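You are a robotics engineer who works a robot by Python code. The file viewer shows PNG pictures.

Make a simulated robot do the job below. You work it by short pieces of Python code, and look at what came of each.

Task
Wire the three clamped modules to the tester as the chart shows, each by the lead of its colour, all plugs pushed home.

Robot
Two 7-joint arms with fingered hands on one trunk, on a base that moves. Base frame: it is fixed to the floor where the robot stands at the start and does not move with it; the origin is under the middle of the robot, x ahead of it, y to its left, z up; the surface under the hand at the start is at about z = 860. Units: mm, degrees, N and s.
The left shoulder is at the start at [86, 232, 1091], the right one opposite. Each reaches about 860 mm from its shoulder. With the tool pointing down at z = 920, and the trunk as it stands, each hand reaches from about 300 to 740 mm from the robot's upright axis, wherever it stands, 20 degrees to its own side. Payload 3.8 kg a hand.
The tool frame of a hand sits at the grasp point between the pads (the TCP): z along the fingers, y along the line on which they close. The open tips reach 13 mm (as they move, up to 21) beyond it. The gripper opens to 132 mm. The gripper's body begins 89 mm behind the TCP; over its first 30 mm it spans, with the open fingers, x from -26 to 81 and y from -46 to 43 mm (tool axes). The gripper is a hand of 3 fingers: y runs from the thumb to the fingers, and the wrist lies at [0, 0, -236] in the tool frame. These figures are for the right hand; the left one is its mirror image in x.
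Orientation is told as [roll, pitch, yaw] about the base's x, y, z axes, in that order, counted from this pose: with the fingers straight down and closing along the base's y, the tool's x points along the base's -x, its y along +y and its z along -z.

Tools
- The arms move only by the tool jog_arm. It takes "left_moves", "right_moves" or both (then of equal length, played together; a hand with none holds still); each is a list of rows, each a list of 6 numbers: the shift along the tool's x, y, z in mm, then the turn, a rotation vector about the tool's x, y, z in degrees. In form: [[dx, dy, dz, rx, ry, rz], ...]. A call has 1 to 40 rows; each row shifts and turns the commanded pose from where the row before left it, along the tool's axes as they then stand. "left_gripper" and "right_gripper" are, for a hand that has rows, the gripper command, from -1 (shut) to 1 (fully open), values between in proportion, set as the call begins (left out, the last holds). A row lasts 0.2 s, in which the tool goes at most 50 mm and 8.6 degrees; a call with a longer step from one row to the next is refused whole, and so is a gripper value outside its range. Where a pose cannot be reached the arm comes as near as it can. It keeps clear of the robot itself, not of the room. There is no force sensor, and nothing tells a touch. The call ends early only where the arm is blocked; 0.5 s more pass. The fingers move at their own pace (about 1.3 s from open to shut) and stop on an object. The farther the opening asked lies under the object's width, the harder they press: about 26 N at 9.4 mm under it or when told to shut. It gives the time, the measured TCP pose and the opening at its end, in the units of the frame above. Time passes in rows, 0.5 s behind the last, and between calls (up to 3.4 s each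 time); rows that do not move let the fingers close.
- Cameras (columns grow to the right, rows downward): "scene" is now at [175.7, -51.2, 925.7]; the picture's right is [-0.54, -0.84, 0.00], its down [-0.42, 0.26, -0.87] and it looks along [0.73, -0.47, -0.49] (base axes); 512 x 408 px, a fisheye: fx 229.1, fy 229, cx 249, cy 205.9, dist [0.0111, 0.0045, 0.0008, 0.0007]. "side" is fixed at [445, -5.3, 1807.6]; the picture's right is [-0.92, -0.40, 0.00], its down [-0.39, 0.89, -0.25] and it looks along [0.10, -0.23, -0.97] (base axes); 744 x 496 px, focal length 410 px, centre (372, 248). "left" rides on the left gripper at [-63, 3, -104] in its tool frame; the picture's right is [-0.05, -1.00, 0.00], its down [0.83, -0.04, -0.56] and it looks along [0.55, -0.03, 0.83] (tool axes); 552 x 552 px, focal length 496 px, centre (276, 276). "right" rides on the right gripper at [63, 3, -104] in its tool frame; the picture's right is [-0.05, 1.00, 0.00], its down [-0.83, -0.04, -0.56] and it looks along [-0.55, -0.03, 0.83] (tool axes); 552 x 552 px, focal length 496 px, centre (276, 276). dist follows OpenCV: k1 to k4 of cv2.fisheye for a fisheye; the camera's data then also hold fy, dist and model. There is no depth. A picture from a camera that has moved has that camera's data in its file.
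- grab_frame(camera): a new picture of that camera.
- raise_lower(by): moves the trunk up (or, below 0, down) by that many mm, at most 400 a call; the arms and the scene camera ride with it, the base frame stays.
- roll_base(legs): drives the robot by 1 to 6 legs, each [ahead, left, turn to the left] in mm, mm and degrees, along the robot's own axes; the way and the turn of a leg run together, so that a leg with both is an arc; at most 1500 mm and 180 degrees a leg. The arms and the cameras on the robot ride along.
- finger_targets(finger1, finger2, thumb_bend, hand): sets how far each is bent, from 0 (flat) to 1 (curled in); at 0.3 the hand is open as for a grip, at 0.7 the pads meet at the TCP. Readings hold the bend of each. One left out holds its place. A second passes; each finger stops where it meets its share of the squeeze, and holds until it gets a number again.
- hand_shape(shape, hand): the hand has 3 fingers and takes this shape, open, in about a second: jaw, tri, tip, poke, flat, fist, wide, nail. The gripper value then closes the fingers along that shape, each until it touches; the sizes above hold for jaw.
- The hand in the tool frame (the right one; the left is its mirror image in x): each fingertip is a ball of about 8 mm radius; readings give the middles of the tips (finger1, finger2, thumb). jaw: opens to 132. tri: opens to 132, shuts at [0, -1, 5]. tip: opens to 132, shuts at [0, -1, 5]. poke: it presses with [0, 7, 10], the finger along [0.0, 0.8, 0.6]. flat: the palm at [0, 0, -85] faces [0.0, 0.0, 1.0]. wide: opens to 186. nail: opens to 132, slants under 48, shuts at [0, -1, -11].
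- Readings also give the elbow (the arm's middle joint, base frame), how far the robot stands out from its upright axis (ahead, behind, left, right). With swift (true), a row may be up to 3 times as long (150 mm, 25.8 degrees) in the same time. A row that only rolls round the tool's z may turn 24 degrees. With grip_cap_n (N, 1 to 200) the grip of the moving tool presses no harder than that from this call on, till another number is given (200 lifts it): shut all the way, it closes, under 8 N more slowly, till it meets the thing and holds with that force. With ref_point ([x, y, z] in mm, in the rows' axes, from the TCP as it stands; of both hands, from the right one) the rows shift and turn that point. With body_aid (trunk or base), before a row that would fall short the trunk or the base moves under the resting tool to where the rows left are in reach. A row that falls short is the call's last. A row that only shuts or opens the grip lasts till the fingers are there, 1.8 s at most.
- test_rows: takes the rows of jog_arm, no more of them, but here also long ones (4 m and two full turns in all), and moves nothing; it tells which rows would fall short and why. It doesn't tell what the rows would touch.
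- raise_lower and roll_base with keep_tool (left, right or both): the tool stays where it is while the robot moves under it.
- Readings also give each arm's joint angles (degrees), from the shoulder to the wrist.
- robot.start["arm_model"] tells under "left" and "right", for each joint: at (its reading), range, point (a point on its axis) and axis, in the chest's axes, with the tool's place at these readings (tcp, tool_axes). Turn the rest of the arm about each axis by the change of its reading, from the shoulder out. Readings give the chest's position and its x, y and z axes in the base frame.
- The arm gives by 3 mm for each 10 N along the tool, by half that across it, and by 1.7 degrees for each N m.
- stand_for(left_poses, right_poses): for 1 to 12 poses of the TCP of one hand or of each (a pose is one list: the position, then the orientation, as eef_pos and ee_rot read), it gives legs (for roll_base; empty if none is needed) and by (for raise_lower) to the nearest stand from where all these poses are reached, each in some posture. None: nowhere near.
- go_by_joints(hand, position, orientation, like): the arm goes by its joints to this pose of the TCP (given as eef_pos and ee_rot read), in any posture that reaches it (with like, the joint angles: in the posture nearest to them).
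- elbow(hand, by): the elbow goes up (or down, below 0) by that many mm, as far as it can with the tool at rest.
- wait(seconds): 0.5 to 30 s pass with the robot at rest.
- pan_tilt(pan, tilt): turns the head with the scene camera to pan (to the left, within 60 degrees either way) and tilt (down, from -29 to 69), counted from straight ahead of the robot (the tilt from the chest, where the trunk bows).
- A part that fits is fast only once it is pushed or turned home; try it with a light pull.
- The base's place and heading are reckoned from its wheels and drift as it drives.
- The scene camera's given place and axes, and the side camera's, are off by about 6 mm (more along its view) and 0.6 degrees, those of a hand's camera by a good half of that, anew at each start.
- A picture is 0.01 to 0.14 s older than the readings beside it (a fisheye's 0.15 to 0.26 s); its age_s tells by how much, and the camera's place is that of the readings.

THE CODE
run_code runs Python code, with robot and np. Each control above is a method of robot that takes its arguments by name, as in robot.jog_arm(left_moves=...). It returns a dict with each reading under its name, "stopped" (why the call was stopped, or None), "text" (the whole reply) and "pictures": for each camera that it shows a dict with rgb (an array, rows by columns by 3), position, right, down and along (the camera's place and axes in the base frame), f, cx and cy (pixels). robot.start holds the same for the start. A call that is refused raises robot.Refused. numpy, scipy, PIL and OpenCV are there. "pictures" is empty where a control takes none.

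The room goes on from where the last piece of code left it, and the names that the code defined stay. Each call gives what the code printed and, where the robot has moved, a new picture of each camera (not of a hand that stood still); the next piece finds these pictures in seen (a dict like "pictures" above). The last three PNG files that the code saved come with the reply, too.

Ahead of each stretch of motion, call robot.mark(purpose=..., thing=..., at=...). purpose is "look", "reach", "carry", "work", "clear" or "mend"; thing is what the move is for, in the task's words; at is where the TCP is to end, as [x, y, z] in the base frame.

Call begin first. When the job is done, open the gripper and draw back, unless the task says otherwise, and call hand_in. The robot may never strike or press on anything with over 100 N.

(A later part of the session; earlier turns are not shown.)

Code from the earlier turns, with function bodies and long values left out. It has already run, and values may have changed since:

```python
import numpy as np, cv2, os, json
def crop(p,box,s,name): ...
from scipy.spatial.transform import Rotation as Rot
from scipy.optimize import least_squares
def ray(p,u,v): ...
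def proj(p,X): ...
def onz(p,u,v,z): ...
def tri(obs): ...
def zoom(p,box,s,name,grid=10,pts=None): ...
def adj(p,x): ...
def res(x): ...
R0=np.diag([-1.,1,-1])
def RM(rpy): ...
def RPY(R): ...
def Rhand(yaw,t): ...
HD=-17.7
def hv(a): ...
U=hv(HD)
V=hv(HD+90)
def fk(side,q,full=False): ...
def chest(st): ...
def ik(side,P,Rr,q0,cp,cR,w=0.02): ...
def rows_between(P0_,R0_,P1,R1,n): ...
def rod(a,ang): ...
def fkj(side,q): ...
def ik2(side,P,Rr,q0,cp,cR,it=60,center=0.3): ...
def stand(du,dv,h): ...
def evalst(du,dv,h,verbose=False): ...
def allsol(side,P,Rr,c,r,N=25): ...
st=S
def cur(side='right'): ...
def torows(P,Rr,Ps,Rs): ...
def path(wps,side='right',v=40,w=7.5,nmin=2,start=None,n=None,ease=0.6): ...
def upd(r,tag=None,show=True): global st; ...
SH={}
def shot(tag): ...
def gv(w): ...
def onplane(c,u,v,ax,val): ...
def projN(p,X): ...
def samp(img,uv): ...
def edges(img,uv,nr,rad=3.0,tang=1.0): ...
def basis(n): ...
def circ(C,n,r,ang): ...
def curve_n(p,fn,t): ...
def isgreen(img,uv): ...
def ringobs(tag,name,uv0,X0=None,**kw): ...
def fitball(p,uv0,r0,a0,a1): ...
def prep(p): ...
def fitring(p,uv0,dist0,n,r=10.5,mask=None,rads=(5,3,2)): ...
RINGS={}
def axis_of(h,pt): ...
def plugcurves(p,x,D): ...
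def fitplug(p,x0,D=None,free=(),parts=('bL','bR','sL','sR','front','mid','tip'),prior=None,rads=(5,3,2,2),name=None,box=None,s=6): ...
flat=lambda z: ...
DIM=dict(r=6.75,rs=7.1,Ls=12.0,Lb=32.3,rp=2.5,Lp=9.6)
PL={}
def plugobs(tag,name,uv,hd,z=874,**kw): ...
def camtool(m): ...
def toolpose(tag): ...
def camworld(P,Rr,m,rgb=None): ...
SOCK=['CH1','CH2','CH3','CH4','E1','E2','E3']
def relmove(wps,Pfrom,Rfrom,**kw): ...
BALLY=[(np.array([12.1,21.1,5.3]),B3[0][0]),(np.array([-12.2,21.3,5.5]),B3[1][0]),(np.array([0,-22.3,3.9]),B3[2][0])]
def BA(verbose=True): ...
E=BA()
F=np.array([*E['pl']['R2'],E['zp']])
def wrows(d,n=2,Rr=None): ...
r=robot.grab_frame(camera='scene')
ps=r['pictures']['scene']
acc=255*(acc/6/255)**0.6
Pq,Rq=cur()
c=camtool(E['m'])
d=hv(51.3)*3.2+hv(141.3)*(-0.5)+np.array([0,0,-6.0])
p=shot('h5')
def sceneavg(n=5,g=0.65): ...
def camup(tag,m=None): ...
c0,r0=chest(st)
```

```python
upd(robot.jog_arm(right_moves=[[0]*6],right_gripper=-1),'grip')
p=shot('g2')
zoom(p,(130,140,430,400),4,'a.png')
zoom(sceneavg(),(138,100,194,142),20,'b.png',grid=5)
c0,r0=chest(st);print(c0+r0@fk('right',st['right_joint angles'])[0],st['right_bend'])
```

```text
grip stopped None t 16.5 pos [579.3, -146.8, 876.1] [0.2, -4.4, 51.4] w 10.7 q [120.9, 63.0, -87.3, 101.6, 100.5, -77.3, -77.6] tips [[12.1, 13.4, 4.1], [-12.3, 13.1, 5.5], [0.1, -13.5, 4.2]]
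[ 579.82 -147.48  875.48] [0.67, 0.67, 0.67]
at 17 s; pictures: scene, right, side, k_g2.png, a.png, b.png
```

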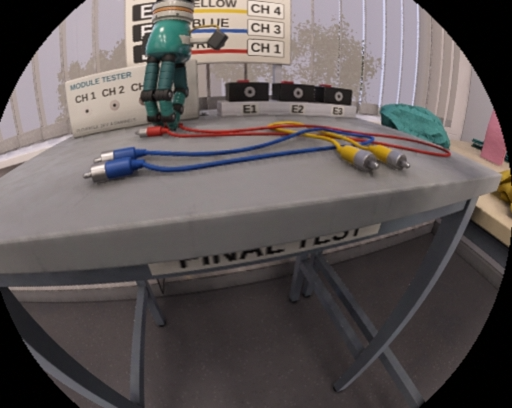

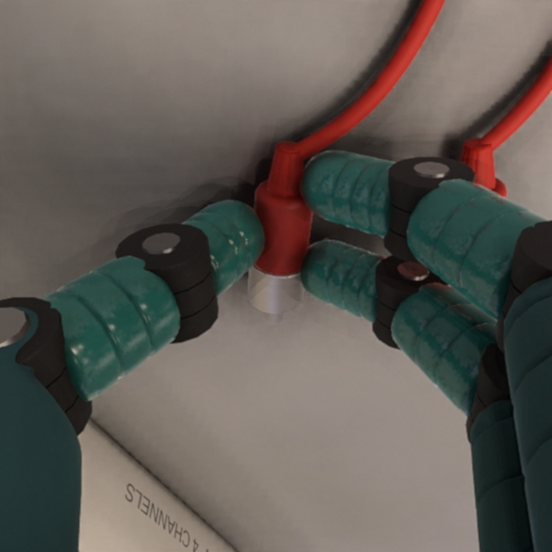

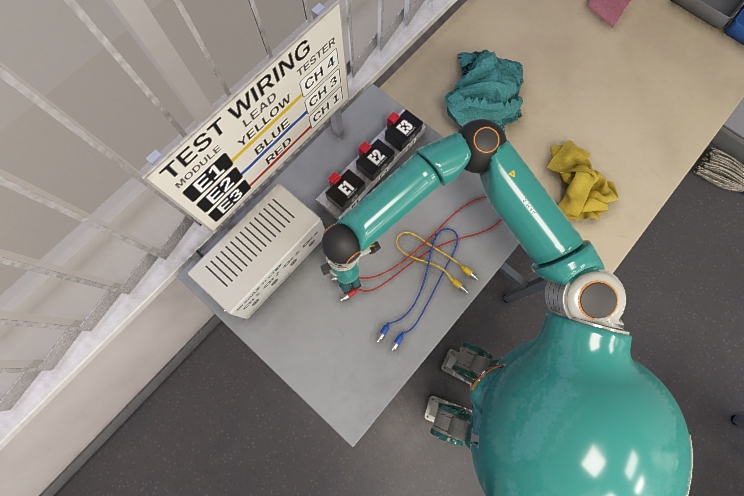

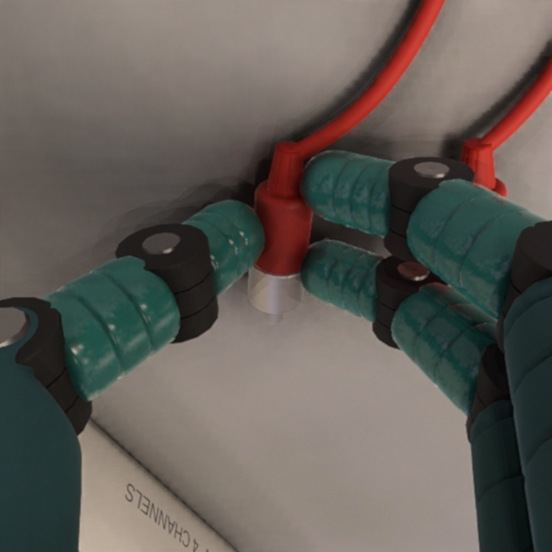

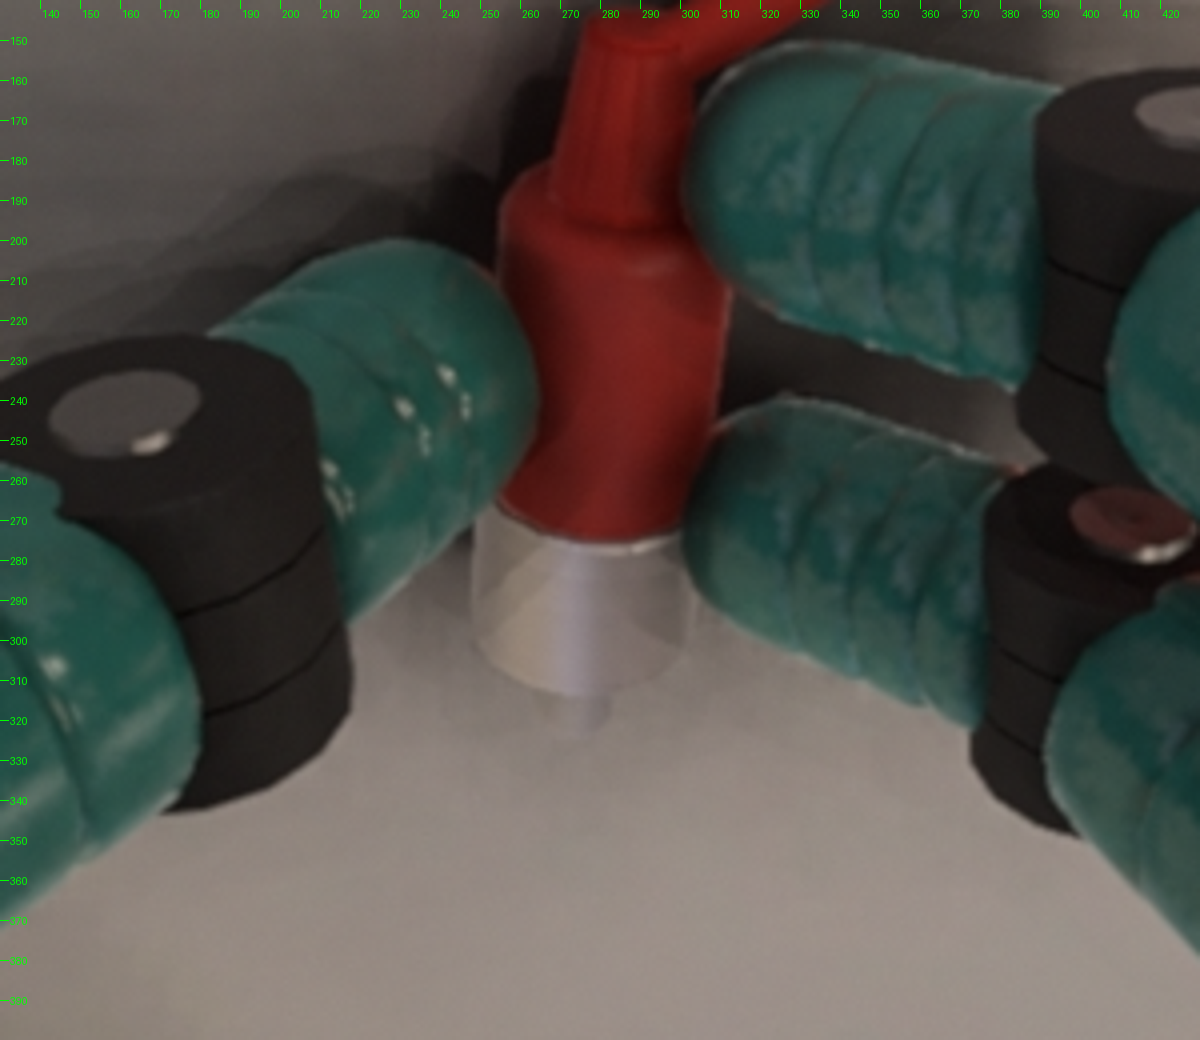

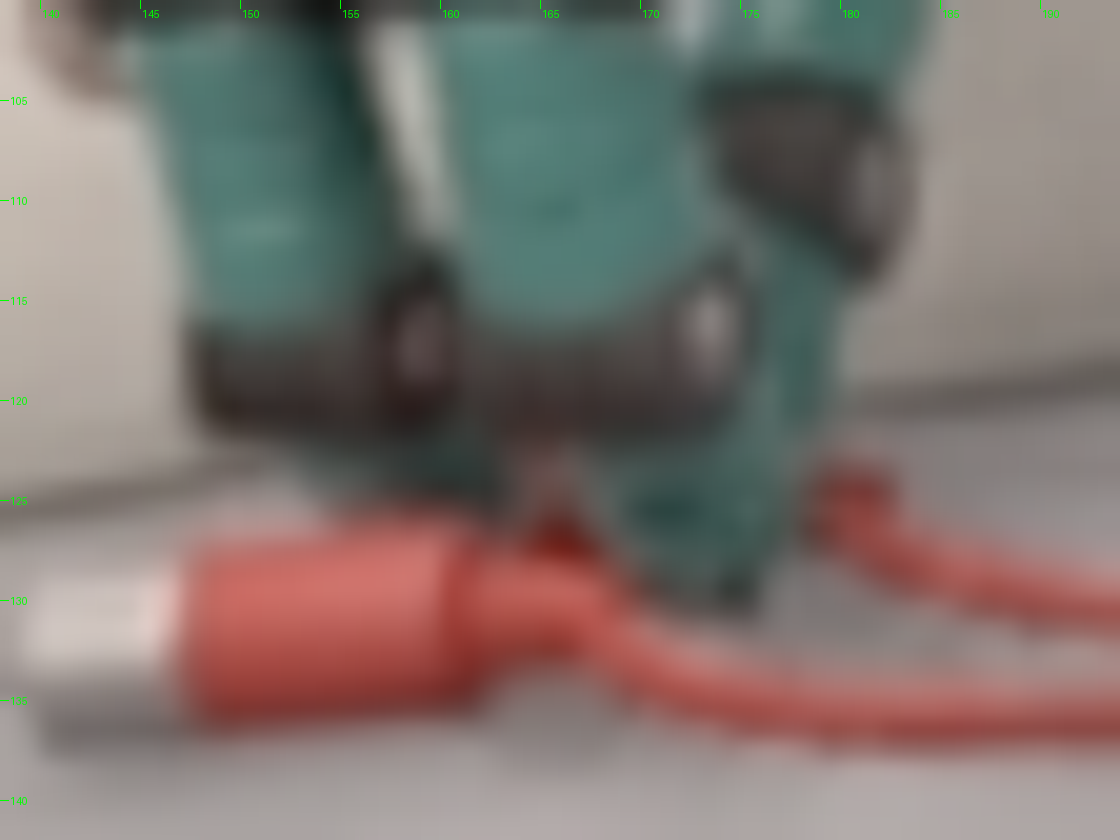

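```python
robot.mark(purpose='carry',thing='red lead to module E3',at=[538,-514,915])
Rr=cur()[1]
rows=[wrows([0,0,h],1)[0] for h in (5,10,17,18,10)]
upd(robot.jog_arm(right_moves=rows),'lift')
p=shot('l1')
zoom(p,(130,140,430,400),4,'a.png')
zoom(sceneavg(),(130,70,200,125),16,'b.png',grid=5)
r=robot.grab_frame(camera='left');zoom(r['pictures']['left'],(270,470,370,552),10,'c.png')
c0,r0=chest(st);print(c0+r0@fk('right',st['right_joint angles'])[0],st['right_bend'])
```

```text
lift stopped None t 18.1 pos [580.0, -147.4, 933.0] [0.1, -4.4, 51.4] w 8.8 q [124.2, 63.6, -83.9, 99.5, 104.5, -83.3, -78.9] tips [[12.0, 12.7, 5.3], [-11.8, 12.4, 5.0], [-0.3, -10.5, 2.7]]
[ 580.34 -146.32  931.79] [0.67, 0.68, 0.68]
at 18 s; pictures: scene, right, side, a.png, b.png, c.png
```

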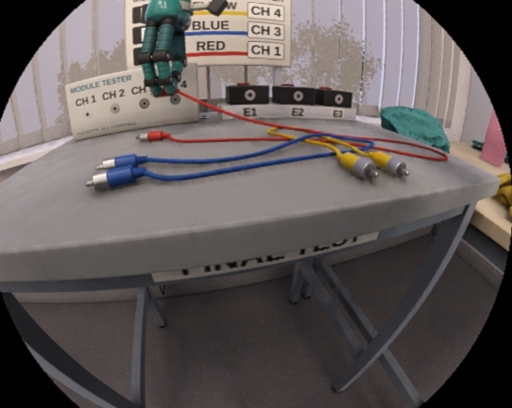

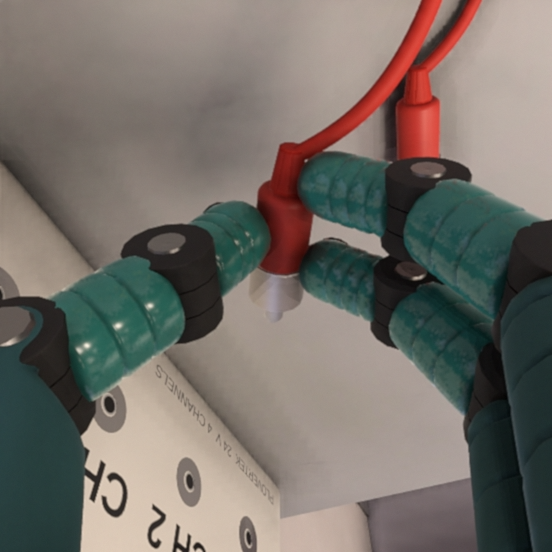

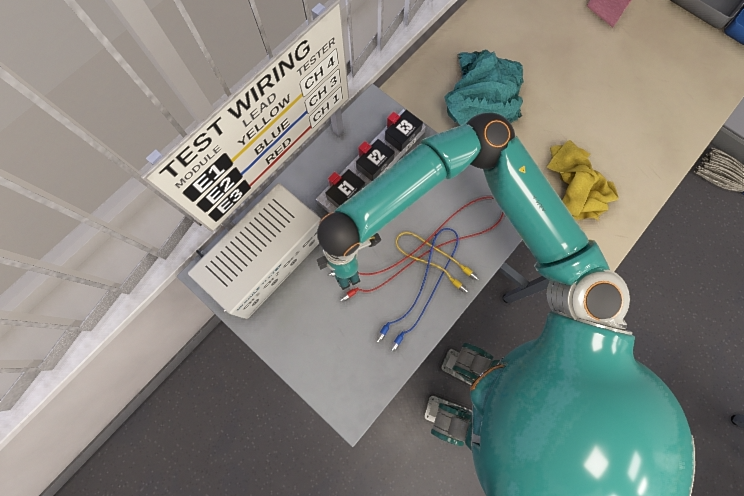

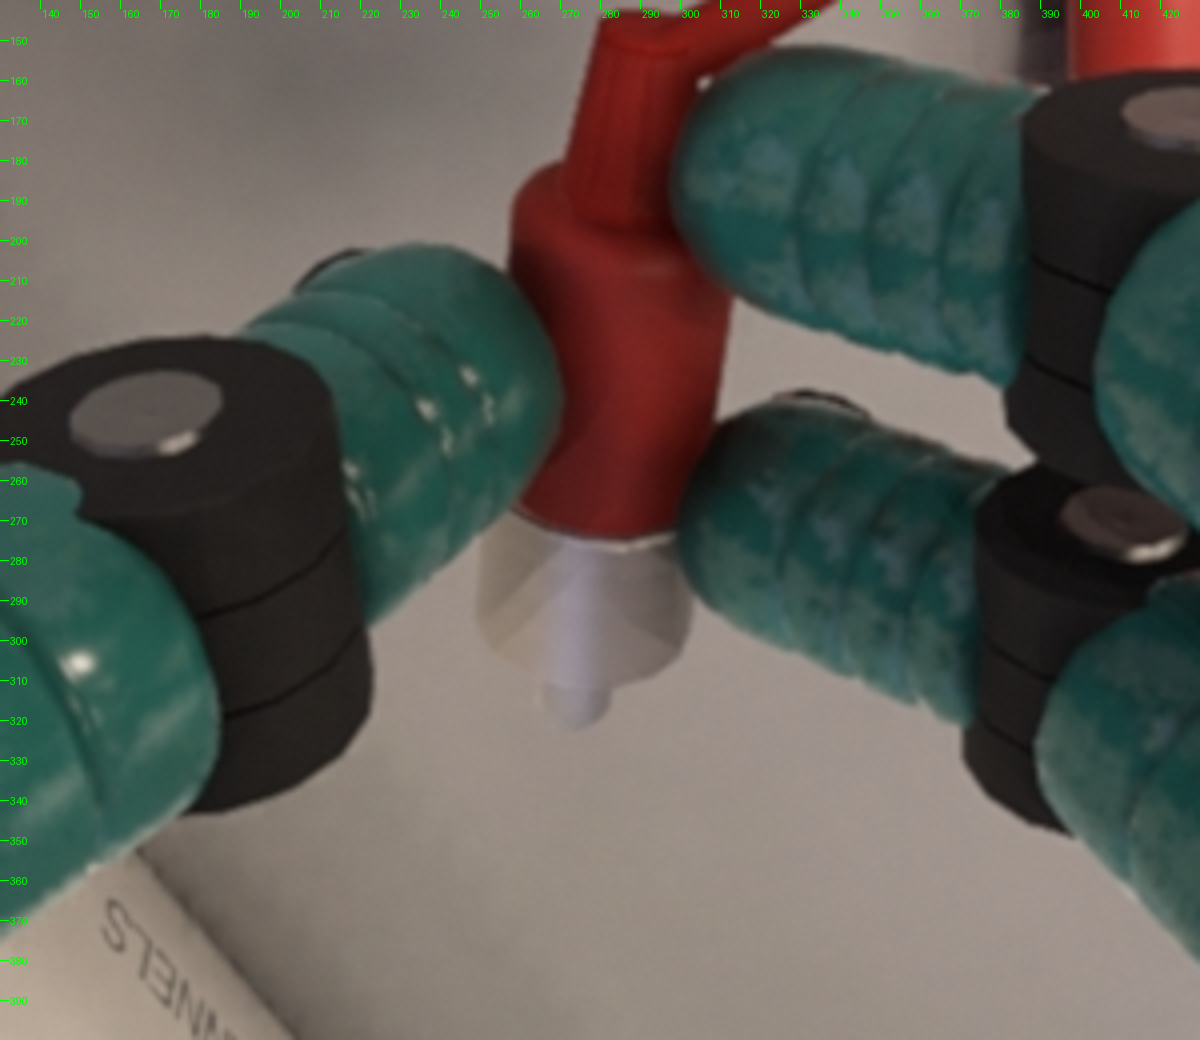

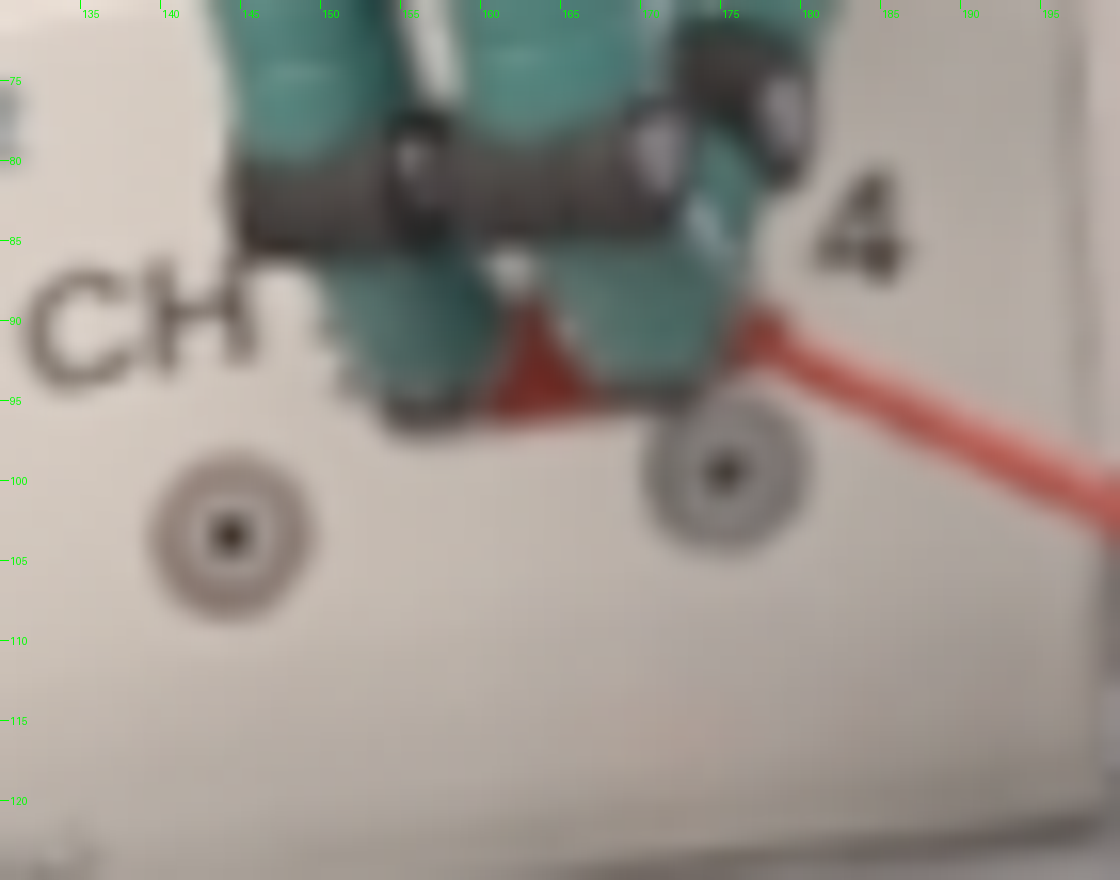

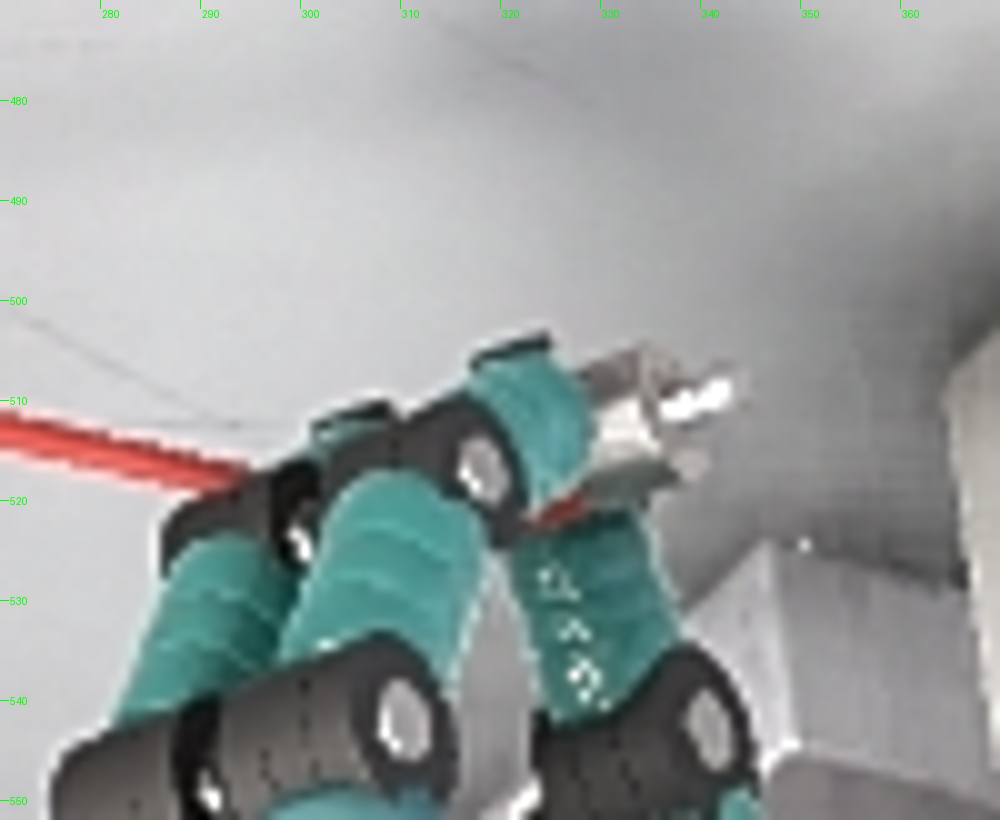

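```python
ringobs('l1','CH2',(188.5,481),rads=(3,2,2));ringobs('l1','CH1',(248,536),rads=(3,2,2))
ZP=[867.0,0.6]
def BA(verbose=True):
    tags=sorted({t for t,_ in RINGS}|{t for t,_ in PL});pl=sorted({n for _,n in PL});TP={t:toolpose(t) for t in tags}
    x0=np.concatenate([[-3.5,0,0,0,0,0],[1,868,910],[690,120,HD,60],[689,-218,HD,104.4],np.zeros(3),np.concatenate([[v[2][:2] for (t,n),v in PL.items() if n==k][0] for k in pl]),np.zeros(6*len(tags))])
    def socks(x):
        o={}
        for i,n in enumerate(SOCK):
            g=x[9:13] if i<4 else x[13:17];k=(1.5-i) if i<4 else (5-i)
            o[n]=U*g[0]+V*g[1]+hv(g[2]+90)*g[3]*k+[0,0,x[8]]
        return o
    i0=20+2*len(pl)
    def poses_(x):
        o={}
        for j,t in enumerate(tags):
            d=x[i0+6*j:i0+6*j+6];P,Rr=TP[t];P=P+d[:3];Rr=Rot.from_rotvec(np.radians(d[3:])).as_matrix()@Rr
            if t=='s0':
                Rz=Rot.from_euler('z',x[19],degrees=True).as_matrix();P=Rz@P+[x[17],x[18],0];Rr=Rz@Rr
            o[t]=(P,Rr)
        return o
    def f(x):
        so=socks(x);cw={t:camworld(P,Rr,x[:6]) for t,(P,Rr) in poses_(x).items()};r=[]
        for (t,n),(uv,d,e) in RINGS.items():
            if len(e)<45: continue
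            r+=list((projN(cw[t],so[n])[0]-uv)/0.2);r.append((np.linalg.norm(so[n]-cw[t]['position'])-d*x[6])/(d*d*2.5e-5+0.002*d))
        for (t,n),(uv,uv2,_) in PL.items():
            k=pl.index(n);r+=list((projN(cw[t],[x[20+2*k],x[21+2*k],x[7]])[0]-uv)/0.5)
        c=camtool(x[:6])
        for q0_,b in BALLY:
            q=onplane(c,b[0],b[1],2,q0_[2]);r+=list((q[:2]-q0_[:2])/0.5)
        r+=list(x[:3]/np.array([3,3,4]))+list(x[3:6]/0.35)+[(x[6]-1)/0.03]+list(x[17:19]/3)+[x[19]/0.3]+[(x[7]-ZP[0])/ZP[1]]
        d=x[i0:].reshape(-1,6);r+=list((d[:,:3]/0.55).ravel())+list((d[:,3:]/0.1).ravel())
        return np.array(r)
    s=least_squares(f,x0,loss='soft_l1',f_scale=2);x=s.x;sd_=np.sqrt(np.diag(np.linalg.pinv(s.jac.T@s.jac)))
    if verbose: print('cost',round(s.cost,1),'n',len(s.fun),'\nmount',x[:6],sd_[:6],'\nscale,zplug,zsock',round(x[6],4),x[7:9],sd_[6:9],'\ntester',x[9:13],sd_[9:13],'mod',x[13:17],sd_[13:17],'drift',x[17:20])
    return dict(m=x[:6],scale=x[6],zp=x[7],so=socks(x),pl={n:x[20+2*k:22+2*k] for k,n in enumerate(pl)},po=poses_(x),hT=x[11],hM=x[15])
E=BA();print(E['so'],E['pl'])
F=np.array([*E['pl']['R2'],E['zp']])
for t in('h1','h2b','h3'):
    cw=camworld(*E['po'][t],E['m'],SH[t]['p']['rgb']);print(t,fitplug(cw,[*F,51,0],free=('r','Ls'),parts=('bL','bR','front','mid'),prior=flat(E['zp']),rads=(3,2))[0])
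print('h5',fitplug(camup('h5'),[22,-1.7,-10,-1,-4.4],free=('r','Ls'),parts=('bL','bR','front','mid'),prior=lambda x:np.array([(x[4]+4.4)*10,(x[2]+10.1)*10]),rads=(5,3,2))[0])
```

```text
l1 CH2 [700.08 -68.97 914.43] uv [189.37 481.68] d 242.2 d0 245.2 rms 0.16 72
l1 CH1 [715.74 -14.06 916.13] uv [248.44 538.73] d 284.7 d0 291.2 rms 0.11 46
cost 11.2 n 94 
mount [-4.94 -0.24  2.01 -0.1   0.1  -0.02] [0.78 0.54 1.24 0.16 0.14 0.29] 
scale,zplug,zsock 1.0081 [867.25 910.65] [0.01 0.6  1.42] 
tester [691.72 123.08 -17.47  60.36] [1.02 1.29 0.31 0.39] mod [ 692.34 -218.93  -17.61  105.63] [1.94 1.46 0.37 0.58] drift [ 0.13 -1.85 -0.1 ]
{'CH1': array([723.59,  -6.69, 910.65]), 'CH2': array([705.46, -64.27, 910.65]), 'CH3': array([ 687.34, -121.84,  910.65]), 'CH4': array([ 669.21, -179.42,  910.65]), 'E1': array([ 624.97, -318.39,  910.65]), 'E2': array([ 593.01, -419.06,  910.65]), 'E3': array([ 561.04, -519.74,  910.65])} {'R1': array([ 563.37, -105.49]), 'R2': array([ 593.76, -129.25])}
h1 [ 593.65 -129.77  867.25   50.88   -0.      6.89   11.84]
h2b [ 593.72 -129.58  867.25   51.26    0.      6.98   11.81]
h3 [ 593.93 -129.4   867.25   51.02   -0.      7.     12.21]
h5 [ 22.52  -2.2  -10.1   -1.82  -4.4    7.11  12.  ]
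at 18 s; pictures: none, as the robot has not moved
```

```python
_pc=plugcurves
DIM=dict(r=7.05,rs=7.3,Ls=12.0,Lb=33.0,rp=2.5,Lp=9.8,r3=4.4,r4=3.1,Le=43.0)
def plugcurves(p,x,D):
    out=_pc(p,x,D)
    F=x[:3];a=axis_of(x[3],x[4]);c=p['position']-F;cp_=c-(c@a)*a;dist=np.linalg.norm(cp_);e1=cp_/dist;e2=np.cross(a,e1)
    for sg,nm in((1,'L'),(-1,'R')):
        fn=lambda t:F+(-D['Lb']+t[:,None]*(D['Lb']-D['Le']))*a+sg*e2*(D['r3']+t[:,None]*(D['r4']-D['r3']))
        out['r'+nm]=curve_n(p,fn,np.linspace(0.4,0.85,6) if sg==1 else np.linspace(0.35,0.6,4))
    out['end']=curve_n(p,lambda t:F-D['Le']*a+D['r4']*(np.cos(t)[:,None]*e1+np.sin(t)[:,None]*e2),np.linspace(-0.9,0.9,8))
    out['root']=curve_n(p,lambda t:F-D['Lb']*a+D['r3']*(np.cos(t)[:,None]*e1+np.sin(t)[:,None]*e2),np.linspace(-1.0,1.0,10))
    return out
x,rms,_=fitplug(camup('h5'),[22.5,-2.2,-10.1,-1.8,-4.4],free=('r','Ls','Lb','Le','r3','r4','Lp'),parts=('bL','bR','front','mid','rL','rR','root','end','tip'),prior=lambda x:np.array([(x[4]+4.4)*10,(x[2]+10.1)*10]),rads=(4,3,2),name='a.png',box=(215,130,335,335),s=5);print(x,rms)
x,rms,_=fitplug(camup('l1'),[22.5,-1.5,-10.5,-9,-4.4],parts=('bL','bR','sL','front','mid','rL','root','tip'),prior=lambda x:np.array([(x[4]+4.4)*0.5,(x[2]+10.5)*0.7]),rads=(6,4,3,2),name='b.png',box=(215,130,335,335),s=5);print(x,rms,_)
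```

```text
[ 22.24  -2.09 -10.1   -1.55  -4.4    7.11  11.7   33.15  43.59   4.57   2.8   10.89] 0.6428972881297145
[ 23.46  -1.93 -11.5   -7.8   -5.09] 0.725157707095746 [0.21 0.03 0.26 0.07 0.25]
at 18 s; pictures: a.png, b.png
```

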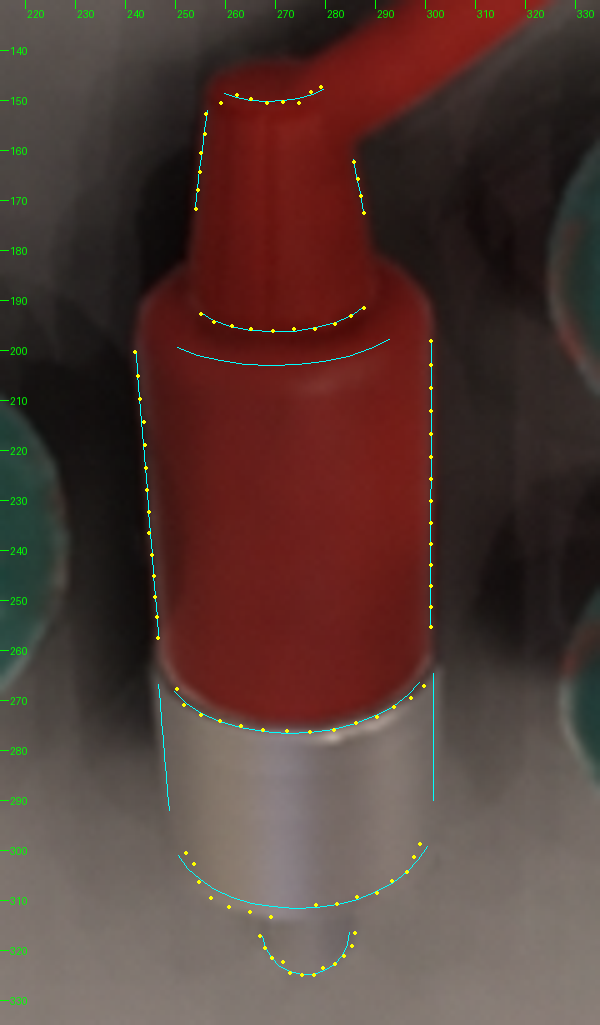

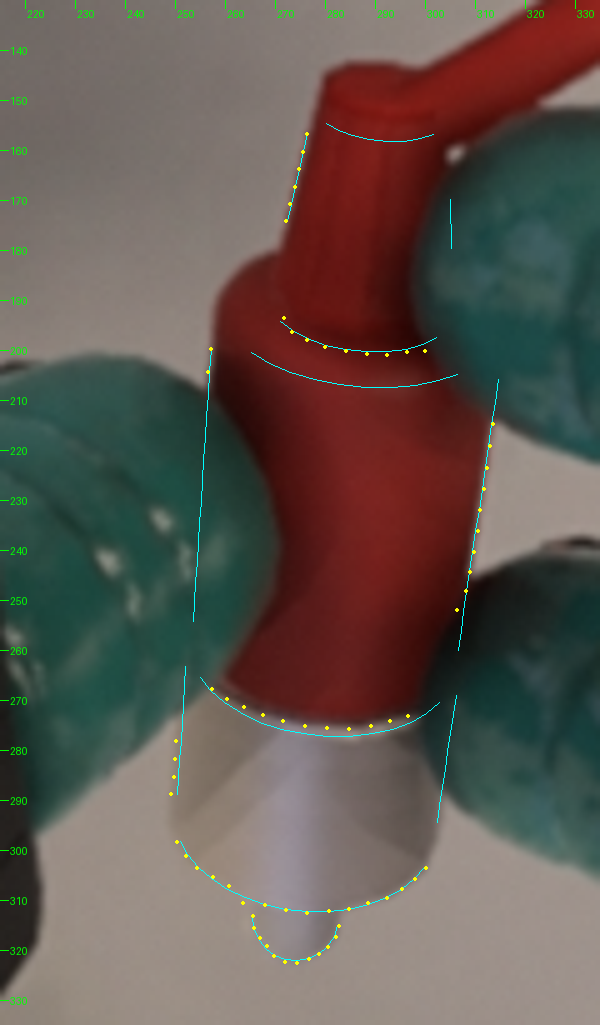

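```python
DIM=dict(r=7.05,rs=7.4,Ls=12.3,Lb=33.7,rp=2.5,Lp=10.2,r3=4.57,r4=2.8,Le=44.1)
HP=('bL','bR','sL','front','mid','rL','root','tip','end')
x,rms,_=fitplug(camup('l1'),[23,-1.9,-11,-8,-4.4],parts=HP,prior=lambda x:np.array([(x[4]+4.4)*0.5,(x[2]+10.5)*0.7]),rads=(4,3,2));print(x,rms)
def handfor(x,Fw,hd):
    """hand pose that puts the held plug (x in z-up tool copy) level, heading hd, with its front face at Fw"""
    a=R0@axis_of(x[3],x[4]);Ft=R0@x[:3]
    s=least_squares(lambda y:Rhand(y[0],y[1])@a-hv(hd),[hd-x[3],-x[4]]);yaw,t=s.x
    return [*(Fw-Rhand(yaw,t)@Ft),0,-t,yaw]
def uvz(u,v,z): return U*u+V*v+np.array([0,0,z])
held=x
pre=handfor(held,E['so']['E3']-hv(E['hM'])*(10.2+22),E['hM']);print(np.array(pre))
rows=path([[*uvz(603,-110,950),0,-4.5,22],[*uvz(612,-270,940),0,-4.5,-3],pre],v=35,w=6)
print(len(rows),robot.test_rows(right_moves=rows)['text'])
```

```text
[ 22.52  -1.92 -10.52  -7.98  -5.37] 0.6583926711780722
[ 507.59 -504.17  918.99    0.     -5.42   -9.67]
12 every row is in reach
right fingertips at the last pose, as now bent (base frame): [[498.0, -489.0, 914.0], [521.0, -494.0, 917.0], [505.0, -514.0, 918.0]]
at 18 s; pictures: scene, side
```

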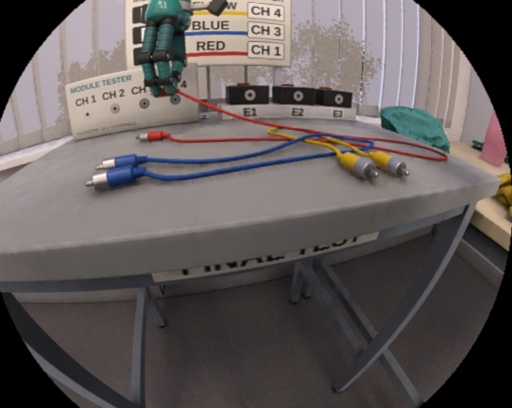

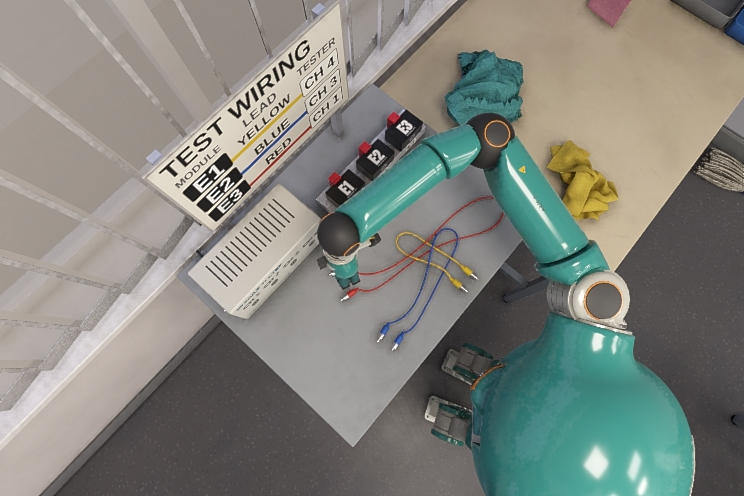

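```python
upd(robot.jog_arm(right_moves=rows),'carry')
p=shot('c1')
zoom(p,(170,130,400,440),4,'a.png')
zoom(sceneavg(),(290,60,380,130),13,'b.png',grid=5)
```

```text
carry stopped None t 21.1 pos [505.2, -505.3, 921.2] [-0.3, -5.6, -9.8] w 8.8 q [115.1, 111.3, -88.5, 103.5, 102.2, -81.5, -63.2] tips [[12.0, 12.7, 5.3], [-11.8, 12.4, 5.0], [-0.3, -10.5, 2.7]]
at 21 s; pictures: scene, right, side, k_c1.png, a.png, b.png
```

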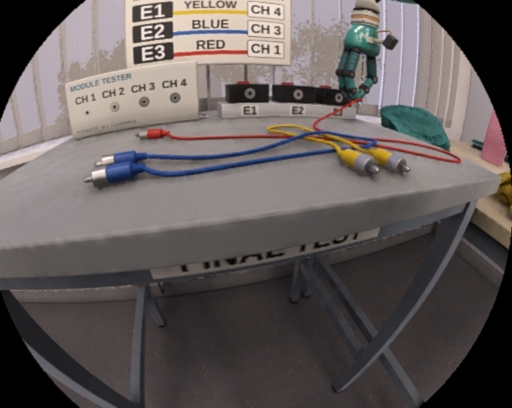

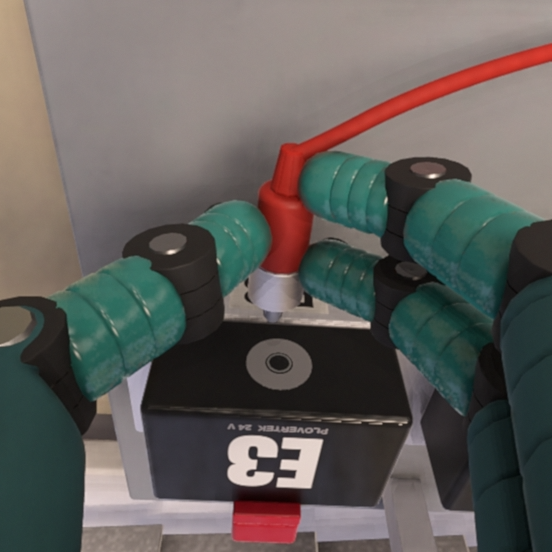

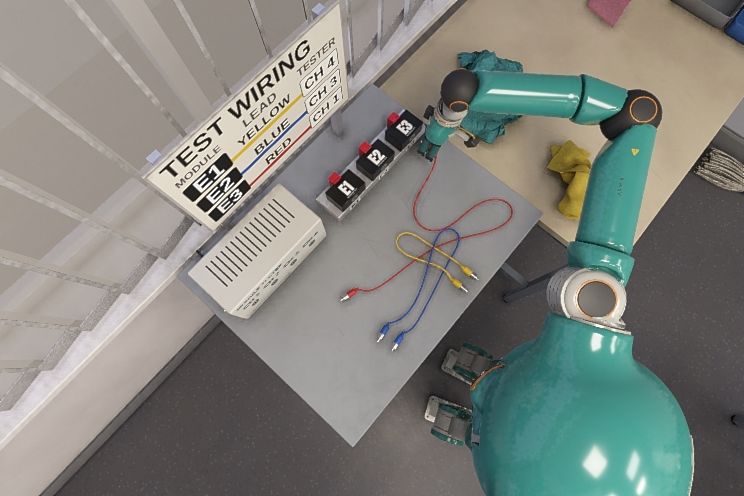

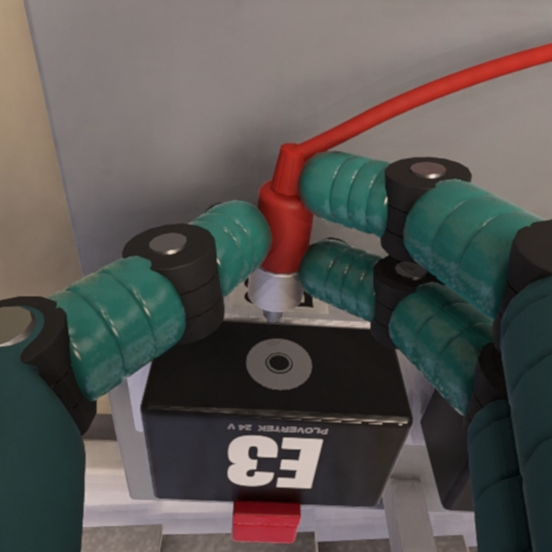

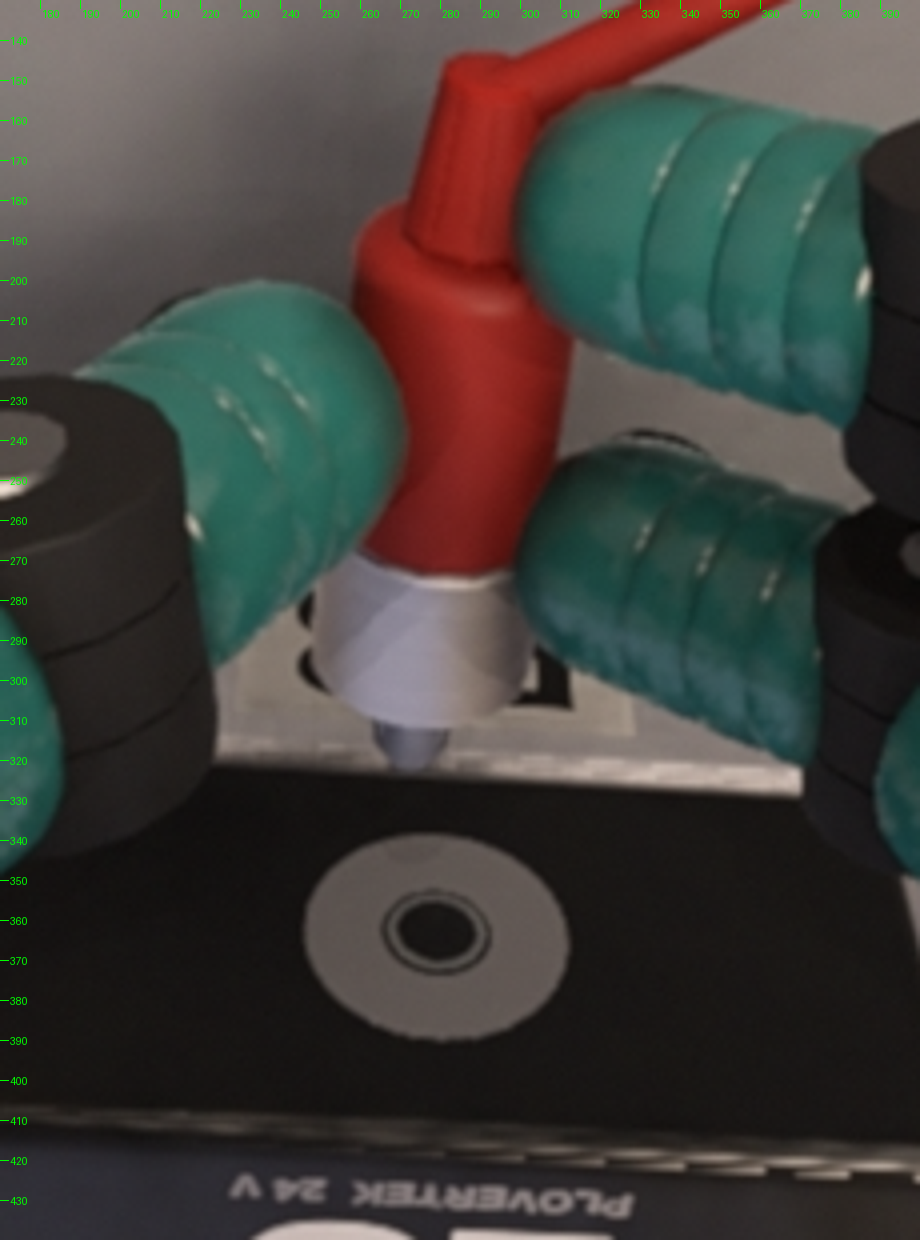

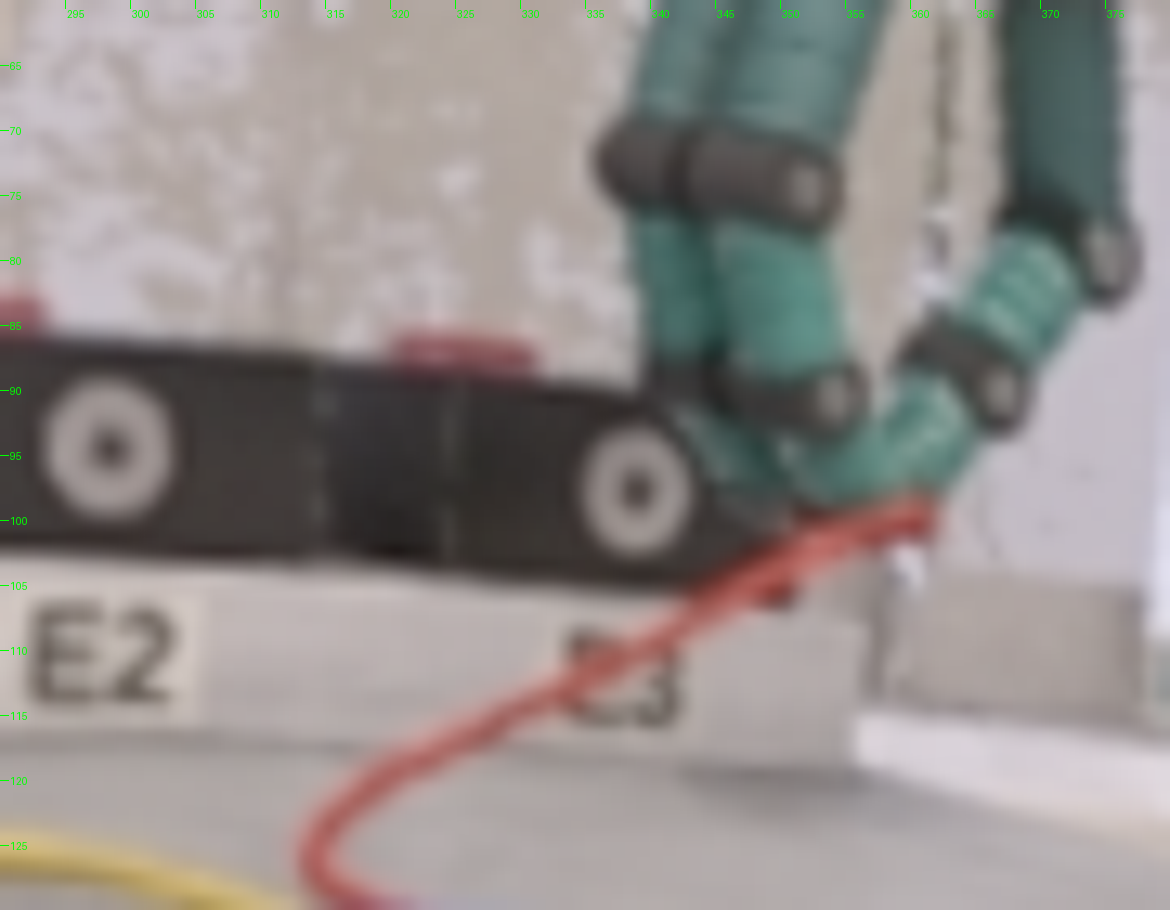

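```python
def rel(tag,name,uv0,x0,zprior,pprior,hd,parts=HP,show=True,mask=None,d0=155,rads=(4,3,2)):
    """plug tip and ring centre in a world-aligned frame round the TCP"""
    P,Rr=toolpose(tag);cw=camworld(P,Rr,E['m'],SH[tag]['p']['rgb'])
    C,rms,e=fitring(cw,uv0,d0,hv(hd),r=10.5*E['scale'],mask=mask)
    x,rms2,sd_=fitplug(camup(tag),x0,parts=parts,prior=lambda x:np.array([(x[4]-pprior[0])*pprior[1],(x[2]-zprior[0])*zprior[1]]),rads=rads,name='a.png' if show else None,box=(215,130,345,400),s=4)
    a=Rr@R0@axis_of(x[3],x[4]);Fw=P+Rr@R0@x[:3];tip=Fw+a*DIM['Lp']
    B_=np.stack([hv(hd),hv(hd+90),[0,0,1]])
    print('ring',C,'rms %.2f'%rms,len(e),'| held',x,'rms %.2f'%rms2,'\n socket-tip (along,left,up)',B_@(C-tip),'plug heading %.1f pitch %.1f'%(np.degrees(np.arctan2(a[1],a[0])),np.degrees(np.arcsin(a[2]))))
    return dict(C=C,tip=tip,a=a,x=x,P=P,R=Rr,F=Fw,e=e)
ringobs('c1','E3',(279,363),X0=E['so']['E3'])
E=BA()
o=rel('c1','E3',(279,363),held,(-10.5,0.7),(-4.8,0.5),E['hM'])
ps=sceneavg()
print('scene: ring',proj(ps,o['C']),'relief end',proj(ps,o['F']-o['a']*44),'tip',proj(ps,o['tip']))
# module face heading from its top edge
cw=camworld(o['P'],o['R'],E['m'],SH['c1']['p']['rgb'])
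zoom(cw,(130,380,430,520),4,'b.png')
```

```text
c1 E3 [ 554.89 -516.05  913.7 ] uv [279.23 363.02] d 161.2 d0 168.3 rms 0.09 72
cost 12.1 n 103 
mount [-5.52 -0.26  2.75 -0.16  0.14  0.09] [0.65 0.53 1.11 0.14 0.13 0.24] 
scale,zplug,zsock 1.0033 [867.24 910.51] [0.01 0.6  1.35] 
tester [691.42 122.6  -17.58  60.06] [0.92 1.24 0.25 0.28] mod [ 691.01 -217.75  -17.8   105.03] [1.1  0.68 0.17 0.32] drift [ 1.   -0.53 -0.1 ]
ring [ 559.69 -517.27  910.74] rms 0.10 72 | held [ 22.28  -2.25 -10.44  -9.12  -5.07] rms 0.53 
 socket-tip (along,left,up) [21.24  4.18 -2.53] plug heading -18.8 pitch 0.5
scene: ring [338.09  99.44] relief end [360.4  102.43] tip [345.1   99.44]
at 21 s; pictures: a.png, b.png
```

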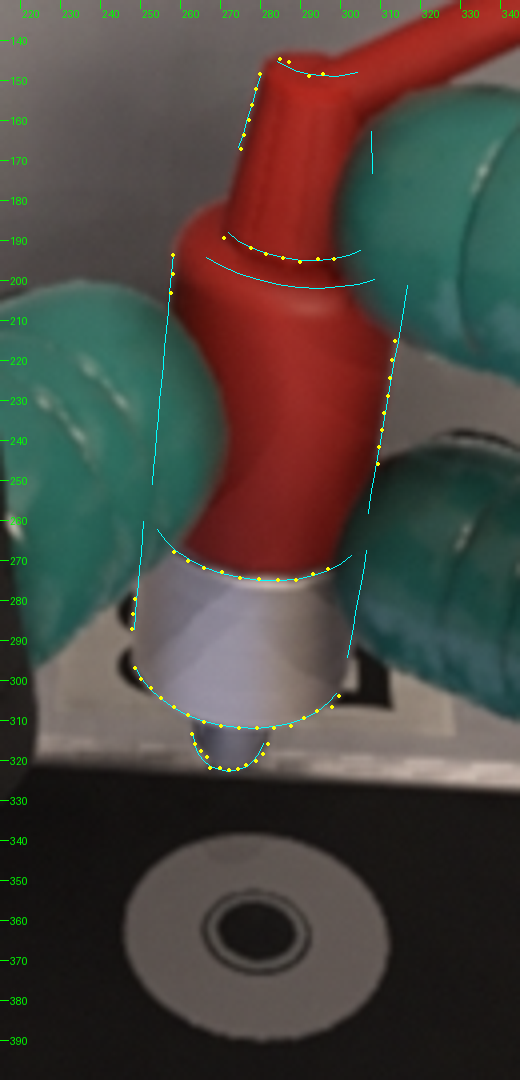

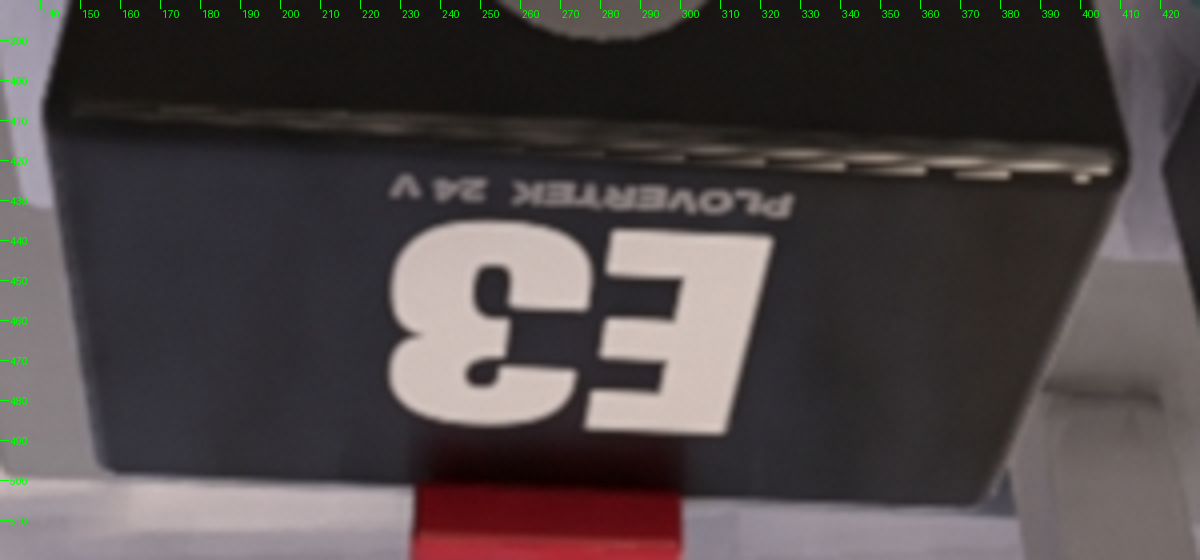

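```python
def toward(o,hd,gap,n=3,extra=(0,0,0),rot=True):
    """rows that bring the pin tip to gap before the socket centre, plug level on heading hd"""
    P,Rr=o['P'],o['R'];tipT=Rr.T@(o['tip']-P)
    a=o['a'];ax=np.cross(a,hv(hd));R1=(Rot.from_rotvec(ax).as_matrix()@Rr) if rot else Rr
    tgt=o['C']-hv(hd)*gap+hv(hd)*extra[0]+hv(hd+90)*extra[1]+np.array([0,0,extra[2]])
    return rows_between(P,Rr,tgt-R1@tipT,R1,n)
rows=toward(o,E['hM'],4.0,extra=(0,0,-0.3));print(np.array(rows).sum(0))
upd(robot.jog_arm(right_moves=rows),'near')
p=shot('c2')
zoom(p,(210,240,340,380),8,'b.png')
zoom(sceneavg(),(315,80,375,120),18,'c.png',grid=5)
```

```text
[-17.35   1.05   4.19  -0.17   0.5   -0.96]
near stopped None t 22.0 pos [524.1, -506.1, 917.9] [-0.1, -5.2, -8.8] w 8.8 q [114.5, 107.8, -88.3, 99.0, 102.7, -81.7, -65.3] tips [[12.0, 12.7, 5.3], [-11.8, 12.4, 5.0], [-0.3, -10.5, 2.7]]
at 22 s; pictures: scene, right, side, k_c2.png, b.png, c.png
```

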